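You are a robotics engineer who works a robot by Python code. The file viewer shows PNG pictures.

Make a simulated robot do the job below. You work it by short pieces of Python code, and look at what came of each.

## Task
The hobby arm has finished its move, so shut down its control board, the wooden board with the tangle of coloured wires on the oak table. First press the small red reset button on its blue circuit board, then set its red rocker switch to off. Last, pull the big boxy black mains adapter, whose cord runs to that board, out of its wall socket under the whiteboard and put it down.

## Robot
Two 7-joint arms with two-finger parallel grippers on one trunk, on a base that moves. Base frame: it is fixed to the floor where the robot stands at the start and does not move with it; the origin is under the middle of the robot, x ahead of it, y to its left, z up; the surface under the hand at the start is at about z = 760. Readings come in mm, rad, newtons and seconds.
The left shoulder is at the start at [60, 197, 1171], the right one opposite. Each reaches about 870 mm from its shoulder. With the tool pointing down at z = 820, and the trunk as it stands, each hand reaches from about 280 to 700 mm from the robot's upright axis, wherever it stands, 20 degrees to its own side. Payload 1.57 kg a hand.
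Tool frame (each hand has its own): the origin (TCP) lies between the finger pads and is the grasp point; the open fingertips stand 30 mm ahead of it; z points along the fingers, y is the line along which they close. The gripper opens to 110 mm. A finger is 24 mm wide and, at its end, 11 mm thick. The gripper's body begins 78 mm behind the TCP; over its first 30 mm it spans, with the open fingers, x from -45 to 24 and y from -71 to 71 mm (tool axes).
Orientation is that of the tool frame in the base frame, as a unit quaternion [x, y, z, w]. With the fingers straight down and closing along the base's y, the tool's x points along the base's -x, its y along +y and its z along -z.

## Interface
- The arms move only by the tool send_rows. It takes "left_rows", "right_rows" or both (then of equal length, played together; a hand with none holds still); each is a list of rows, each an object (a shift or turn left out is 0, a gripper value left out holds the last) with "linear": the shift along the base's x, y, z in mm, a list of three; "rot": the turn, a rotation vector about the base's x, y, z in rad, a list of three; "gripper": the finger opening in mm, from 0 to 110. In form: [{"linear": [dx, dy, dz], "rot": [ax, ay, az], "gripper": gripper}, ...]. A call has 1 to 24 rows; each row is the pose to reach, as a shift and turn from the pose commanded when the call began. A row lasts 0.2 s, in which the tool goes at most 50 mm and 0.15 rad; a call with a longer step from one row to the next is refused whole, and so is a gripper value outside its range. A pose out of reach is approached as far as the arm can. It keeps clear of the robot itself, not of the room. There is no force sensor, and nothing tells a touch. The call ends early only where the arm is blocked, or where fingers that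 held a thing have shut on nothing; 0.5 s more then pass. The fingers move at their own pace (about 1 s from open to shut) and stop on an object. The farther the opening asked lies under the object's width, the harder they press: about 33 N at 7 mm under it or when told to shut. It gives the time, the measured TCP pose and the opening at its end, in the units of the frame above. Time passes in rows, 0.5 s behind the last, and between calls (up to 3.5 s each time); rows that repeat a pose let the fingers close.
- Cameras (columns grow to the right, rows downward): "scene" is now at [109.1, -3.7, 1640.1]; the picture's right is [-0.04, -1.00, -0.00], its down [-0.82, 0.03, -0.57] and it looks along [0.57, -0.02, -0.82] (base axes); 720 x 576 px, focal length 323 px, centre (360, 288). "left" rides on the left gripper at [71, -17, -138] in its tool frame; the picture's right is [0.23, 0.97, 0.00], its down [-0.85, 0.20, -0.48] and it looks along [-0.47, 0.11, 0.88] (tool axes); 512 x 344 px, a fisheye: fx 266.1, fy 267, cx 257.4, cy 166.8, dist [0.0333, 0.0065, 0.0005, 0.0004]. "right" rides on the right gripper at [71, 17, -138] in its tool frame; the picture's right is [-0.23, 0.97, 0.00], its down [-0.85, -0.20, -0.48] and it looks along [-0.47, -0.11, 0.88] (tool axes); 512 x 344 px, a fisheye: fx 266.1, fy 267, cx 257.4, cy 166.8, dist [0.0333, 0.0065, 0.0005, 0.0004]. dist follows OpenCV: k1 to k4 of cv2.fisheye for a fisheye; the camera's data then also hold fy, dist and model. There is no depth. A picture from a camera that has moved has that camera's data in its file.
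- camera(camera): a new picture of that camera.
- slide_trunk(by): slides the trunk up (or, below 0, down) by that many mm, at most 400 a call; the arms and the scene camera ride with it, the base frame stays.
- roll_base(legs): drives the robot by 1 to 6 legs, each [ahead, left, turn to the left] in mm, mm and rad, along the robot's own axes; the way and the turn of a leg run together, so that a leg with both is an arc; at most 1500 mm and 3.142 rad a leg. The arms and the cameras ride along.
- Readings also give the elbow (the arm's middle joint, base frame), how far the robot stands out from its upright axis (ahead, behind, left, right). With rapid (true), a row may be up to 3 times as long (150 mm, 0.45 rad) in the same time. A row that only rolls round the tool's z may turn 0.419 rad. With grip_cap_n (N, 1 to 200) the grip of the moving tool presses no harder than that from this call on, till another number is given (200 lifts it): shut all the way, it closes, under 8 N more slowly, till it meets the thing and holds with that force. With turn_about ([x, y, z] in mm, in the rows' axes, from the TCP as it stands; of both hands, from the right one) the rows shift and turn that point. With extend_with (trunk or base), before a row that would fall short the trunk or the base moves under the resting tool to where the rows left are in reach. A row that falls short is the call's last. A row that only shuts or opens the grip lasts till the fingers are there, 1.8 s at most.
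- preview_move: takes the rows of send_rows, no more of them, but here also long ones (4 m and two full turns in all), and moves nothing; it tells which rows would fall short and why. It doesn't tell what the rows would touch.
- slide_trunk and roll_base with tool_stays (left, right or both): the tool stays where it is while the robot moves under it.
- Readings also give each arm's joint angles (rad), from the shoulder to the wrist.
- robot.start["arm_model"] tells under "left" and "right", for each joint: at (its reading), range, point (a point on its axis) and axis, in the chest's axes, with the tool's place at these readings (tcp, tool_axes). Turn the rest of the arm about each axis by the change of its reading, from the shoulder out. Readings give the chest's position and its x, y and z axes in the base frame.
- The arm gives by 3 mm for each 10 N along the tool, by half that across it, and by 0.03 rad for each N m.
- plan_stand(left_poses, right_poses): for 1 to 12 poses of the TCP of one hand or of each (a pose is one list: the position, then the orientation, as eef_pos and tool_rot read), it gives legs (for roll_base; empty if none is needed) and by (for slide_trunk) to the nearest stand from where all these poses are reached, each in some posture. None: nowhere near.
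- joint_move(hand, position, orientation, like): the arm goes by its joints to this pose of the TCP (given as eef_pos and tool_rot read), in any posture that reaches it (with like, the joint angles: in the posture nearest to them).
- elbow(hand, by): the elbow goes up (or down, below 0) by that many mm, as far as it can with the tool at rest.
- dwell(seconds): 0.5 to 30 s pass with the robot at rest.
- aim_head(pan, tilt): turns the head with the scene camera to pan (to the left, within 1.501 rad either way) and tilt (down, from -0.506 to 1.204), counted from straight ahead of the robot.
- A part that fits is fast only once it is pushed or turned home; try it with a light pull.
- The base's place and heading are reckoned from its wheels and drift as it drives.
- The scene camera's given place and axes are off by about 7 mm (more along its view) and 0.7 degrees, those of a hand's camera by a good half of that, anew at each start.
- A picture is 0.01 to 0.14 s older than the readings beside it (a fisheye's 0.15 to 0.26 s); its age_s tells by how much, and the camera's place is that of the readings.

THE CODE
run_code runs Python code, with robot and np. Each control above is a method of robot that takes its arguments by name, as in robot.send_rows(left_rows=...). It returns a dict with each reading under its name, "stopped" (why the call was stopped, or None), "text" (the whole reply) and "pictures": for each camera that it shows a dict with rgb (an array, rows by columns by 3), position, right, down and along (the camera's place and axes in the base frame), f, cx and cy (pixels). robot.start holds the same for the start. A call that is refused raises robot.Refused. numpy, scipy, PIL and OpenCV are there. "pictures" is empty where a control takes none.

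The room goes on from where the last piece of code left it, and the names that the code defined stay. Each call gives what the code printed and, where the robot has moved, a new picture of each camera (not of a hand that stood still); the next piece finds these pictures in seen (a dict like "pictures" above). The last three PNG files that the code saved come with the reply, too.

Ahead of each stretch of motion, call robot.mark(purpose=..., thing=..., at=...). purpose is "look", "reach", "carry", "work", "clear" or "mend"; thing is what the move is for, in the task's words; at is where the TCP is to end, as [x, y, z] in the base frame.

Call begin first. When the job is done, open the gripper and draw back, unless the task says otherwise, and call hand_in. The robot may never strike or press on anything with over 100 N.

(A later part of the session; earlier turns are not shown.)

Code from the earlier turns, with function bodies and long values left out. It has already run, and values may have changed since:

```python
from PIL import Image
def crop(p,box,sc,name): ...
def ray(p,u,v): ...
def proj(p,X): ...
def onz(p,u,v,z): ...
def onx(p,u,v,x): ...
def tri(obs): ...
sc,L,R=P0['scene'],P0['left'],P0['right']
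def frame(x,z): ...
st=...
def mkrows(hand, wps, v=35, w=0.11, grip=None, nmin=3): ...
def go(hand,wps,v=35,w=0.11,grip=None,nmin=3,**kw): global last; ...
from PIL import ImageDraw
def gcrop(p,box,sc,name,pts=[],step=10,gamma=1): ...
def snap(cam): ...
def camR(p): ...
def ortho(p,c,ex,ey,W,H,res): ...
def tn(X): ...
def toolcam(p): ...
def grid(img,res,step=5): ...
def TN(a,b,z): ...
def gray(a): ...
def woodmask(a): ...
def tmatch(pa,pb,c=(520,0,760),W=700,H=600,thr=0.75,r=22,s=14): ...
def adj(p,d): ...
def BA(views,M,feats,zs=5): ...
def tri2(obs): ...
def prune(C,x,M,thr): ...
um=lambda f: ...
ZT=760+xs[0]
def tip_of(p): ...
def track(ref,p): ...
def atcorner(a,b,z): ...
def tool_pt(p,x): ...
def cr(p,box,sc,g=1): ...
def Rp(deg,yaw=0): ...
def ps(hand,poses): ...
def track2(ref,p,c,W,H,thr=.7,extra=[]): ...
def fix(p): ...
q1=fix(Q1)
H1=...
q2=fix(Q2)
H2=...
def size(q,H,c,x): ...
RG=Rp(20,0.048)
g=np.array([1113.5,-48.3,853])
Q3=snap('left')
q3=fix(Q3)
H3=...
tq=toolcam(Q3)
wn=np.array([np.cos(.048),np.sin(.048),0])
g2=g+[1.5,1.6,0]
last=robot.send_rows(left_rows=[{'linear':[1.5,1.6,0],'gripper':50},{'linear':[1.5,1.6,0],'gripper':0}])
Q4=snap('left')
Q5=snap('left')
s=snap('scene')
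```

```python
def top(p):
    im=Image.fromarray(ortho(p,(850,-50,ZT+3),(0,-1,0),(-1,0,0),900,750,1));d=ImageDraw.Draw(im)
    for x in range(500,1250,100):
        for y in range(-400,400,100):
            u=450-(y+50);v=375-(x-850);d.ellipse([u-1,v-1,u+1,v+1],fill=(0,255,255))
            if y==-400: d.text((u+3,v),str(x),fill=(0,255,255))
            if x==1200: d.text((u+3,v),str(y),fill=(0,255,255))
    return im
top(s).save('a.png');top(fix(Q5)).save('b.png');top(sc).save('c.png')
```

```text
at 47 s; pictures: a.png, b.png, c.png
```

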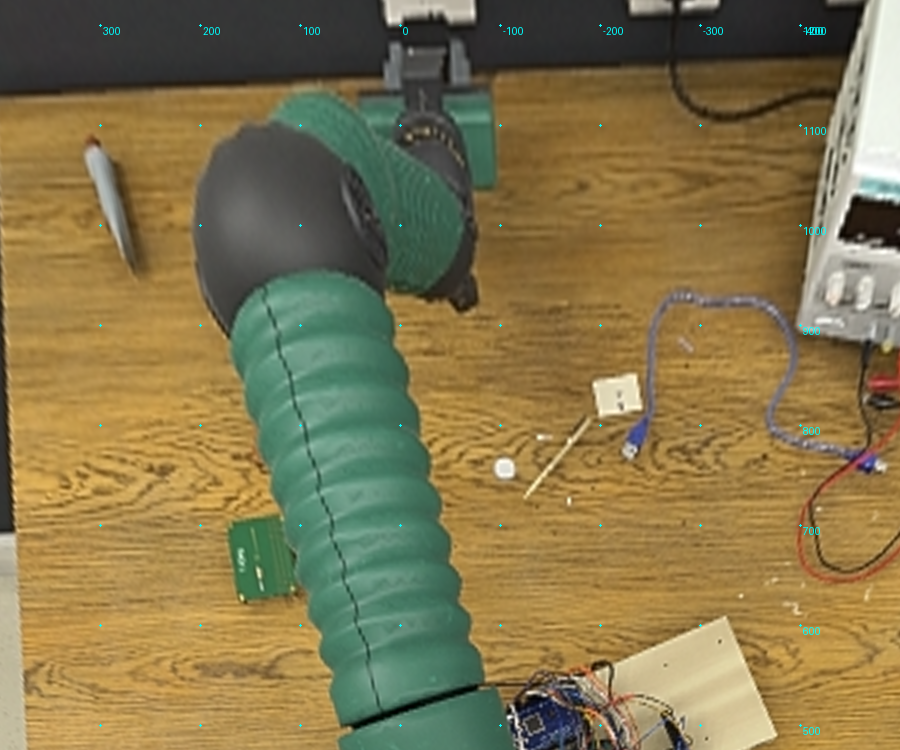

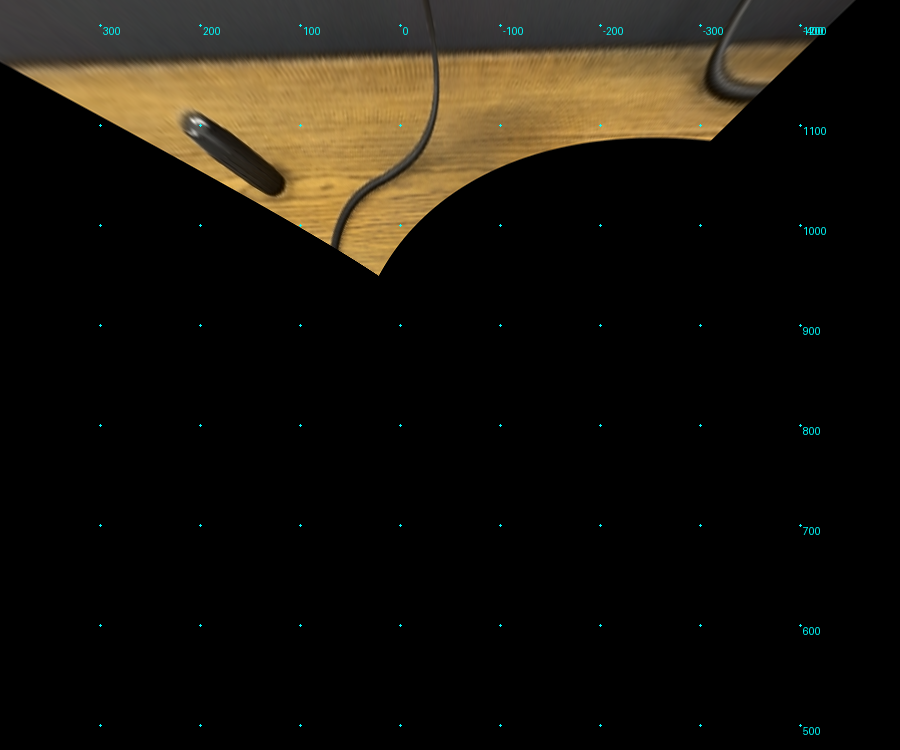

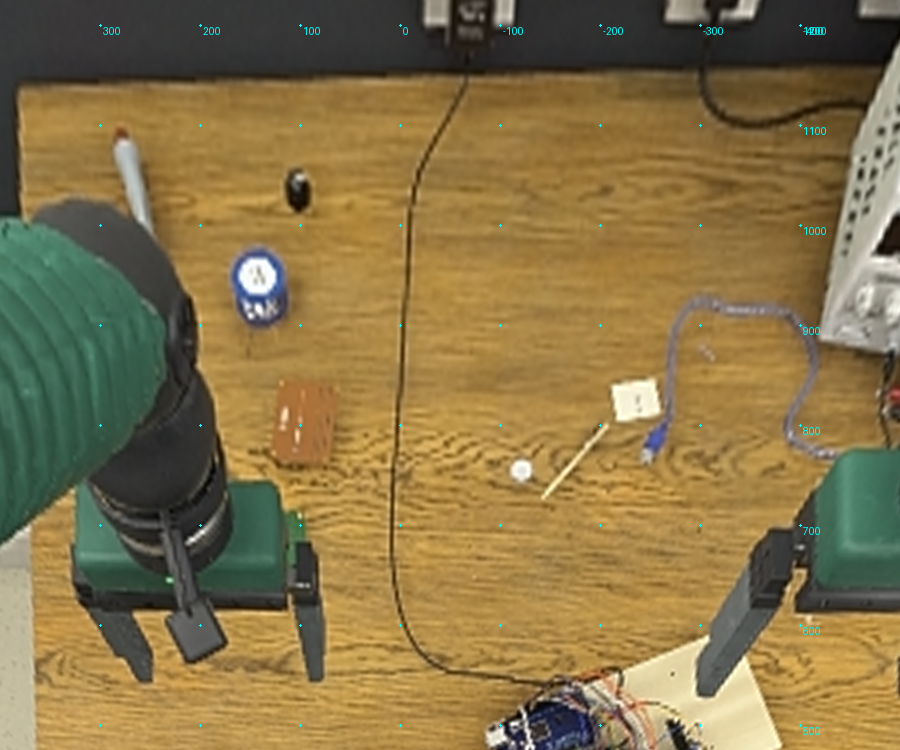

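```python
RP=Rp(80,np.radians(-55))
wp=[([988,-125,852],Rp(50,np.radians(-10))),([920,-178,818],RP)]
pv=robot.preview_move(left_rows=mkrows('left',wp,v=22,w=.09))['text'];print(pv)
if 'every row' in pv:
    robot.mark(purpose='carry',thing='big boxy black mains adapter',at=[920,-178,807])
    go('left',wp,v=22,w=.09);print(last['left_joint angles'],last['chest position'])
Q6=snap('left');gcrop(Q6,(130,0,430,220),4,'a.png',gamma=.8,step=20)
s=snap('scene');top(s).save('b.png')
```

```text
every row is in reach
stopped None | cmd [ 920. -178.  818.] meas [919.1, -180.1, 820.1] roterr [0.001 0.    0.   ] open 40.9
[1.175, 1.168, 0.19, 0.819, -0.044, 1.051, -0.878] [93.9, -122.8, 1060.1]
at 51 s; pictures: scene, left, a.png, b.png
```

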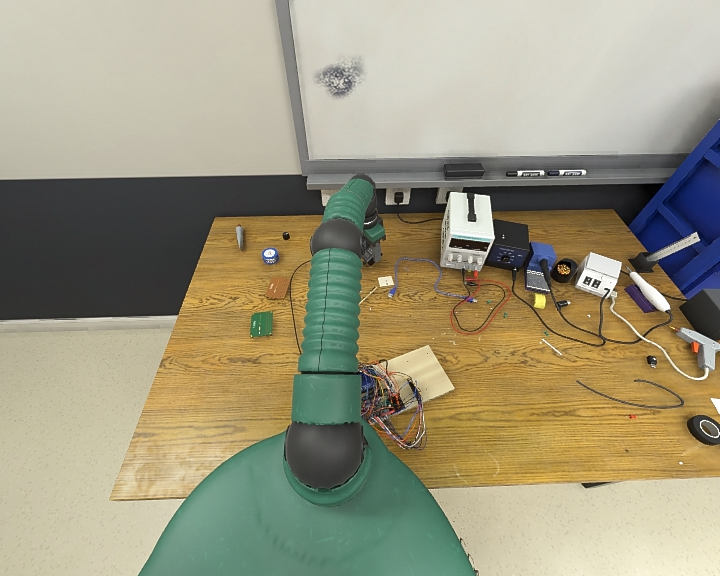

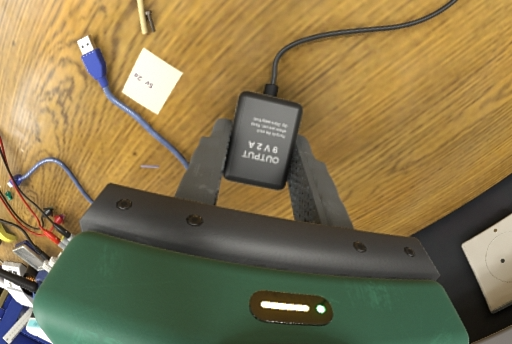

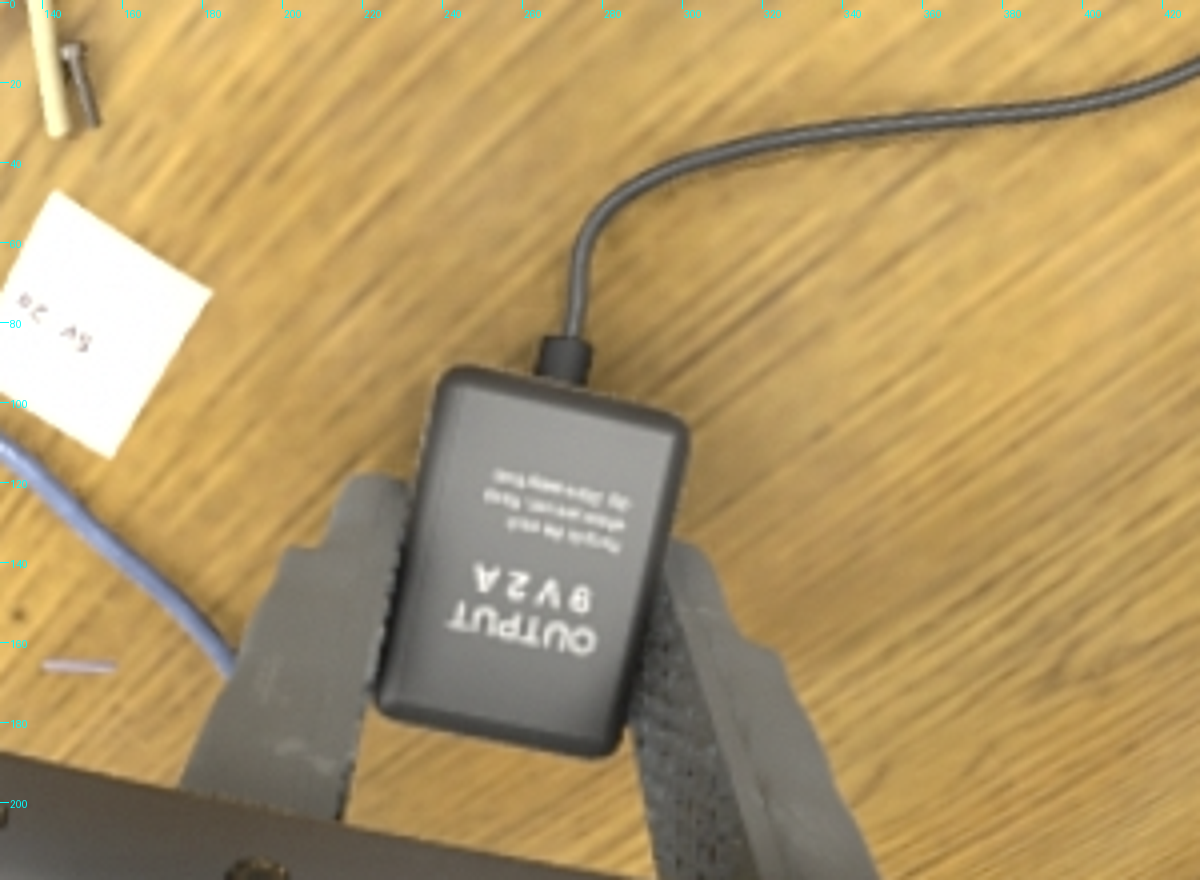

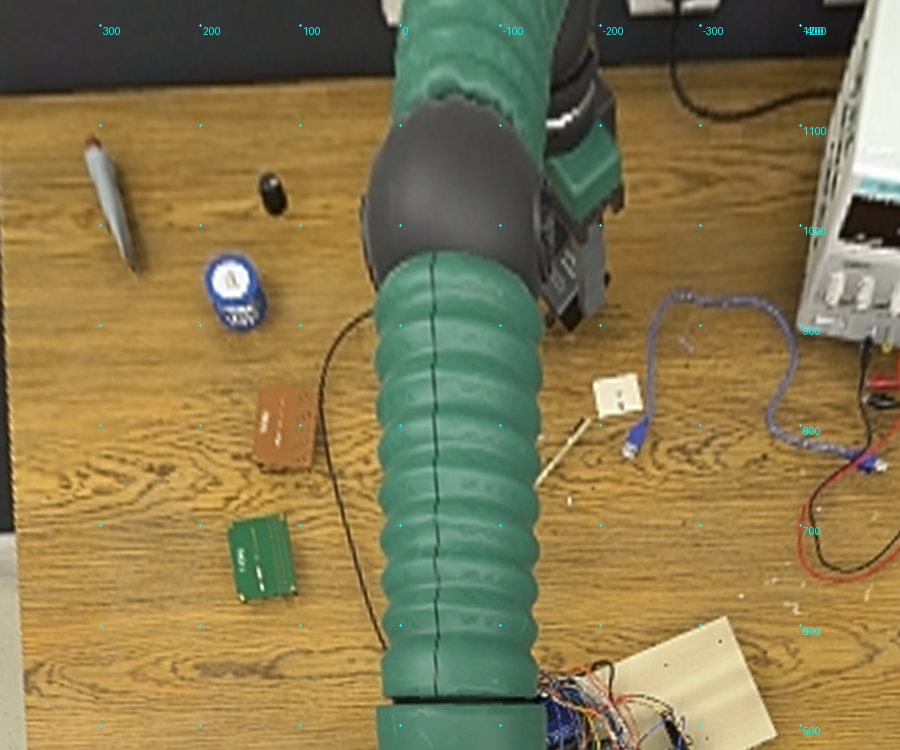

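```python
def dz(pa,pb):
    a=fix(pa);d=track2(a,pb,(920,-130,ZT),360,360,thr=.8);return (tip_of(adj(pb,d))-tip_of(a)).round(1)
robot.mark(purpose='carry',thing='big boxy black mains adapter',at=[920,-180,804])
go('left',[([920,-180,804],RP)],v=5)
Q7=snap('left');print(dz(Q6,Q7));Image.fromarray(np.hstack([cr(q,(170,30,350,220),4,.8) for q in(Q6,Q7)])).save('a.png')
```

```text
stopped None | cmd [ 920. -180.  804.] meas [919.7, -179.7, 814.1] roterr [ 0.003 -0.005 -0.002] open 40.9
53 [ 0.0094  0.9709  0.8182 -0.001  -0.0039 -0.0042] 0.1307489633215937
[ 0.1 -1.1 -5.3]
at 52 s; pictures: scene, left, a.png
```

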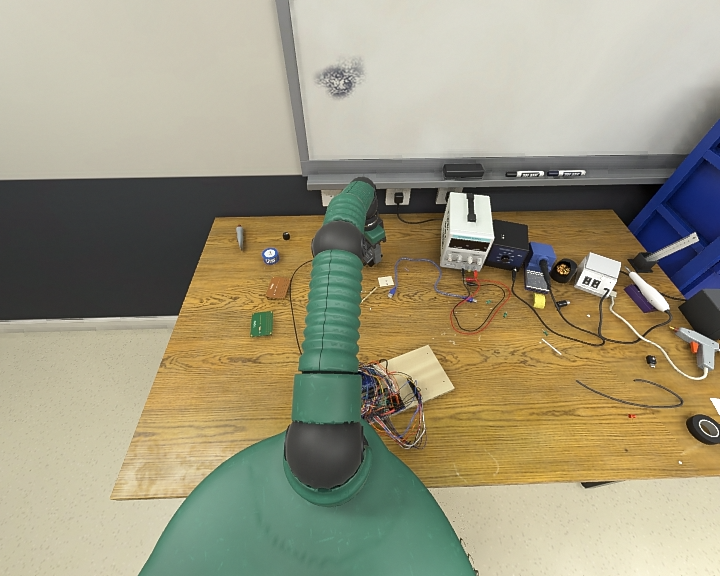

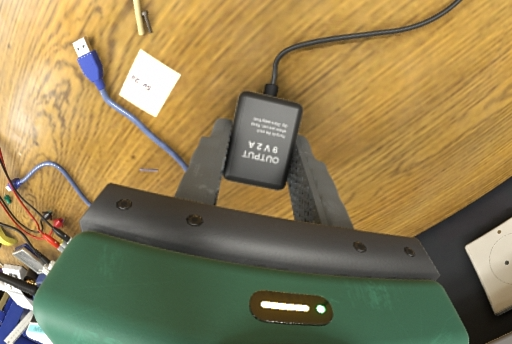

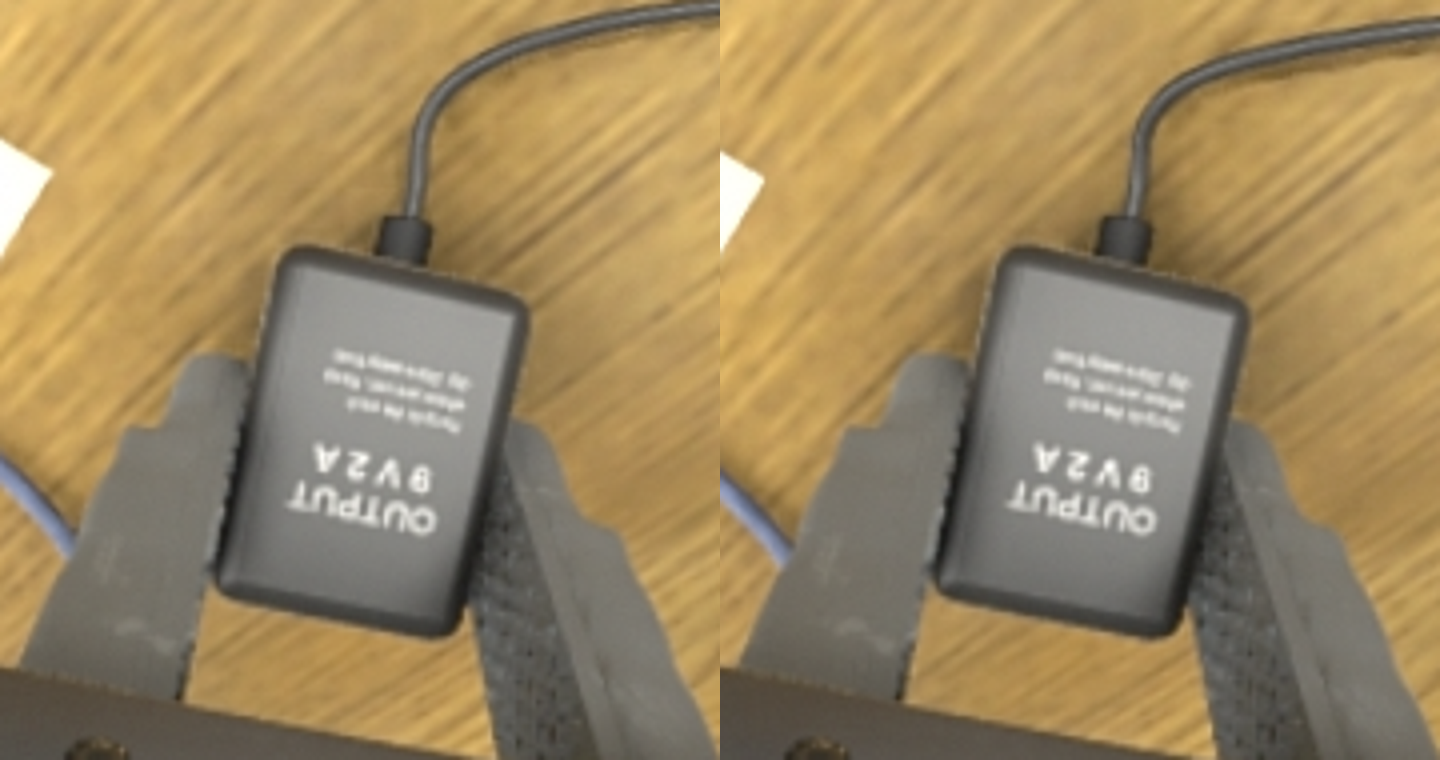

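```python
robot.mark(purpose='clear',thing='big boxy black mains adapter',at=[850,-165,950])
last=robot.send_rows(left_rows=[{'linear':[0,0,4]},{'linear':[0,0,7.5]},{'linear':[0,0,7.5],'gripper':80}]);st['left']=(st['left'][0]+[0,0,7.5],RP)
print(last['stopped'],last['left_opening'],last['left_eef_pos'])
Q8=snap('left')
go('left',[([914,-176,870],RP),([850,-165,950],RP)],v=25,grip=110)
Q9=snap('left');Image.fromarray(np.vstack([cr(q,(60,0,512,220),3,.8) for q in(Q8,Q9)])).save('a.png')
s=snap('scene');top(s).save('b.png')
```

```text
None 80.2 [918.5, -181.9, 812.0]
stopped None | cmd [ 850. -165.  950.] meas [847.8, -165.5, 952.4] roterr [ 0.002 -0.005  0.001] open 110.2
at 56 s; pictures: scene, left, a.png, b.png
```

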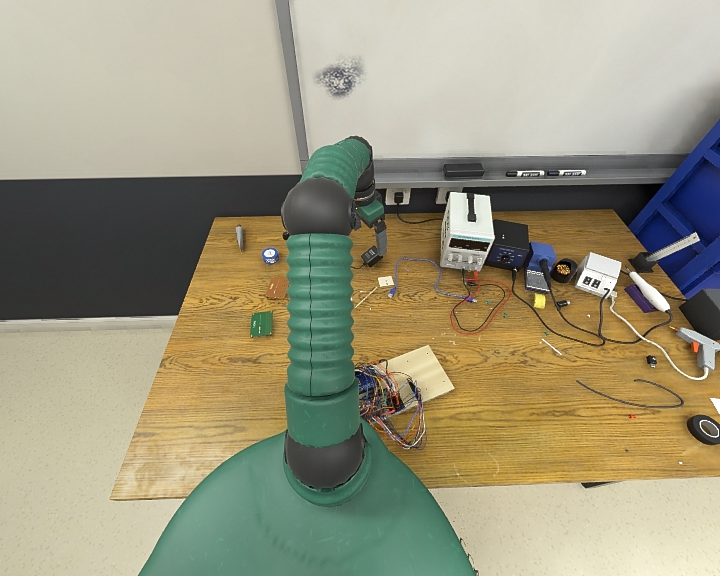

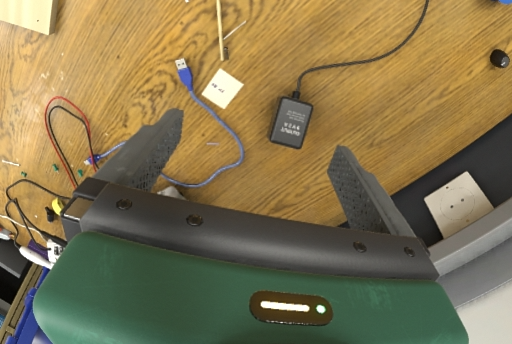

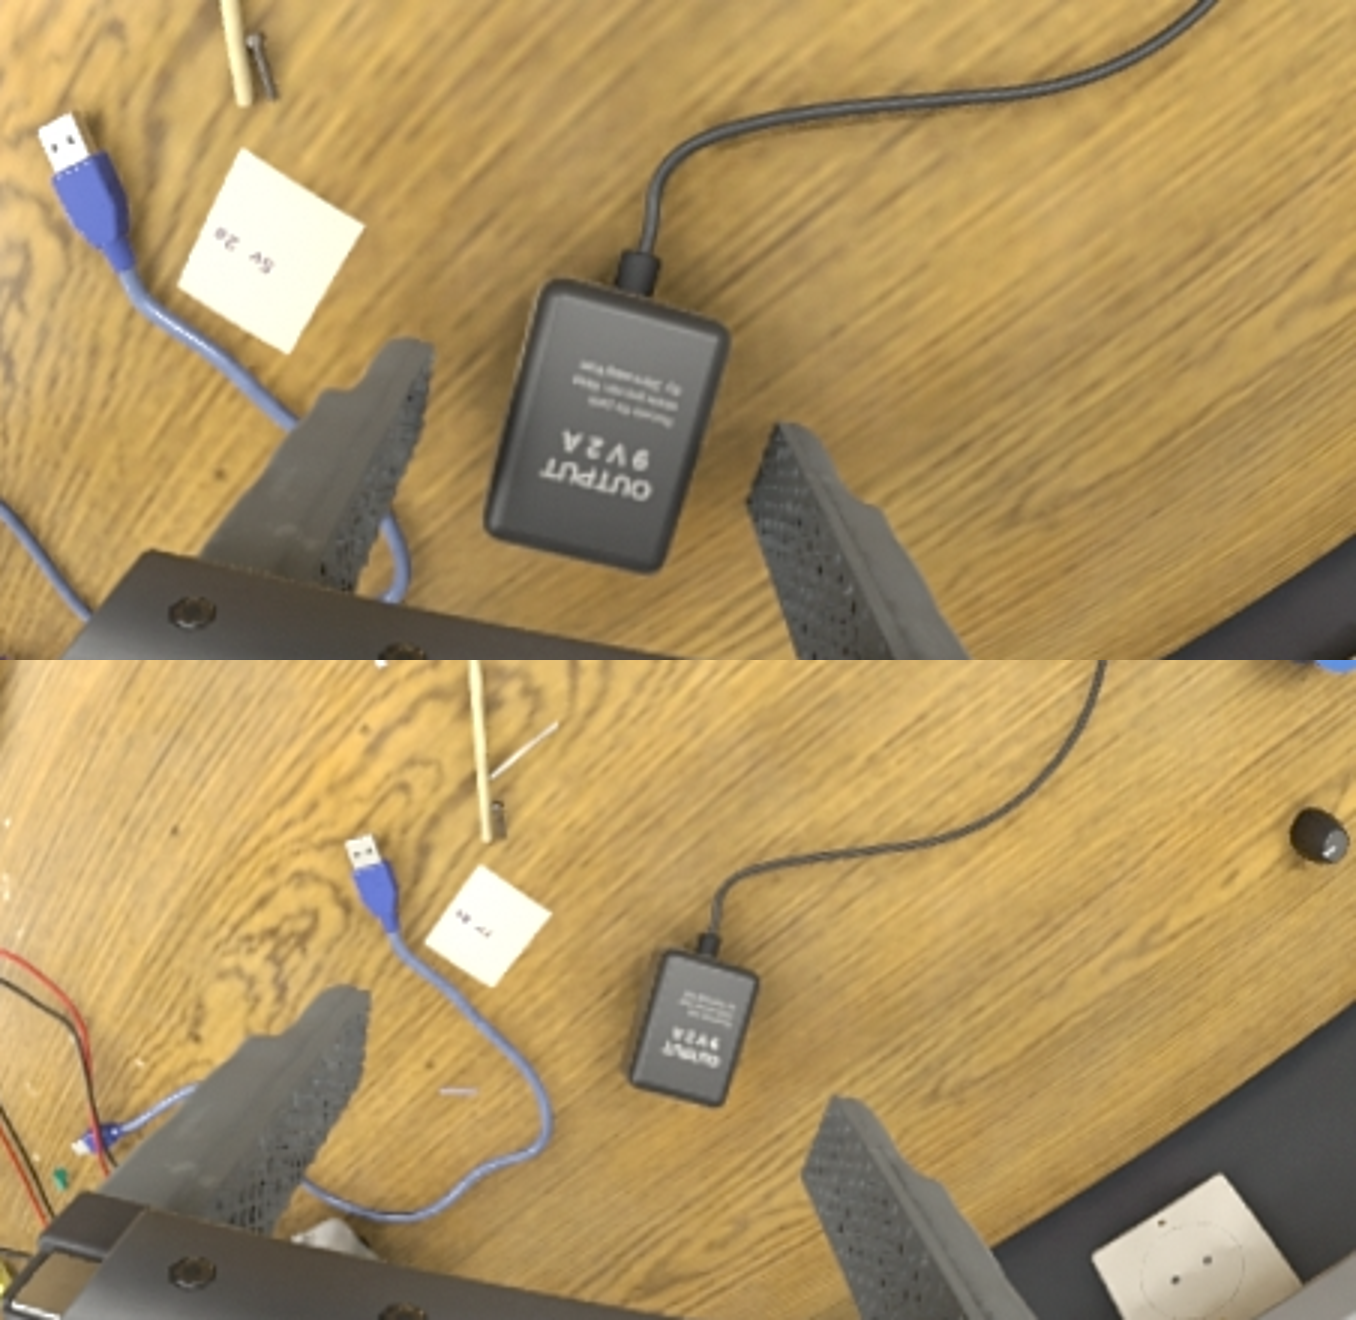

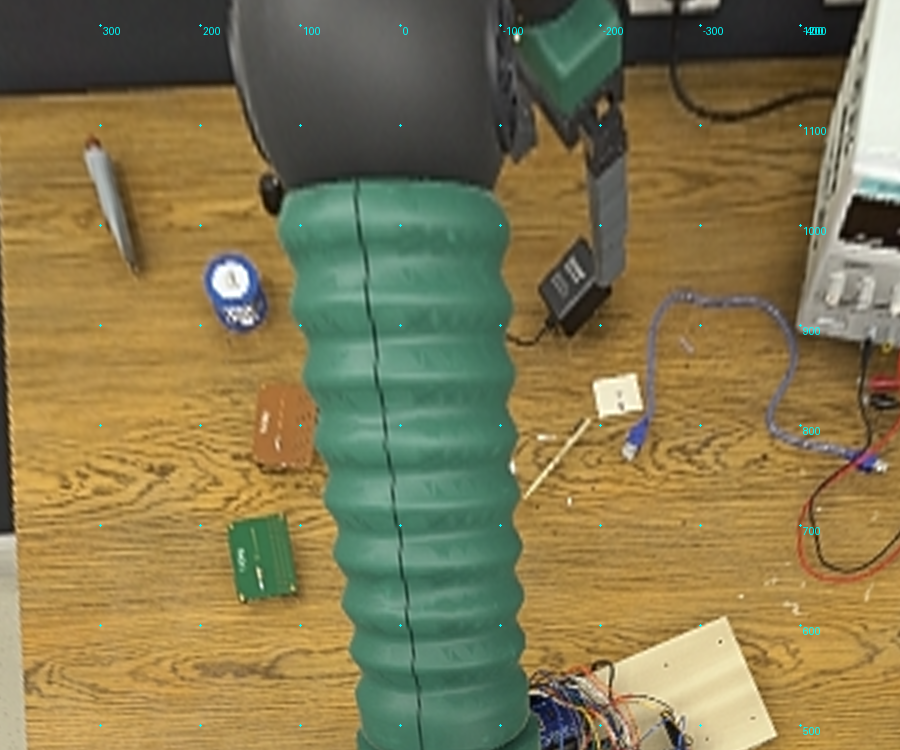

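Request:
hand_in()

```text
Handed in.
```

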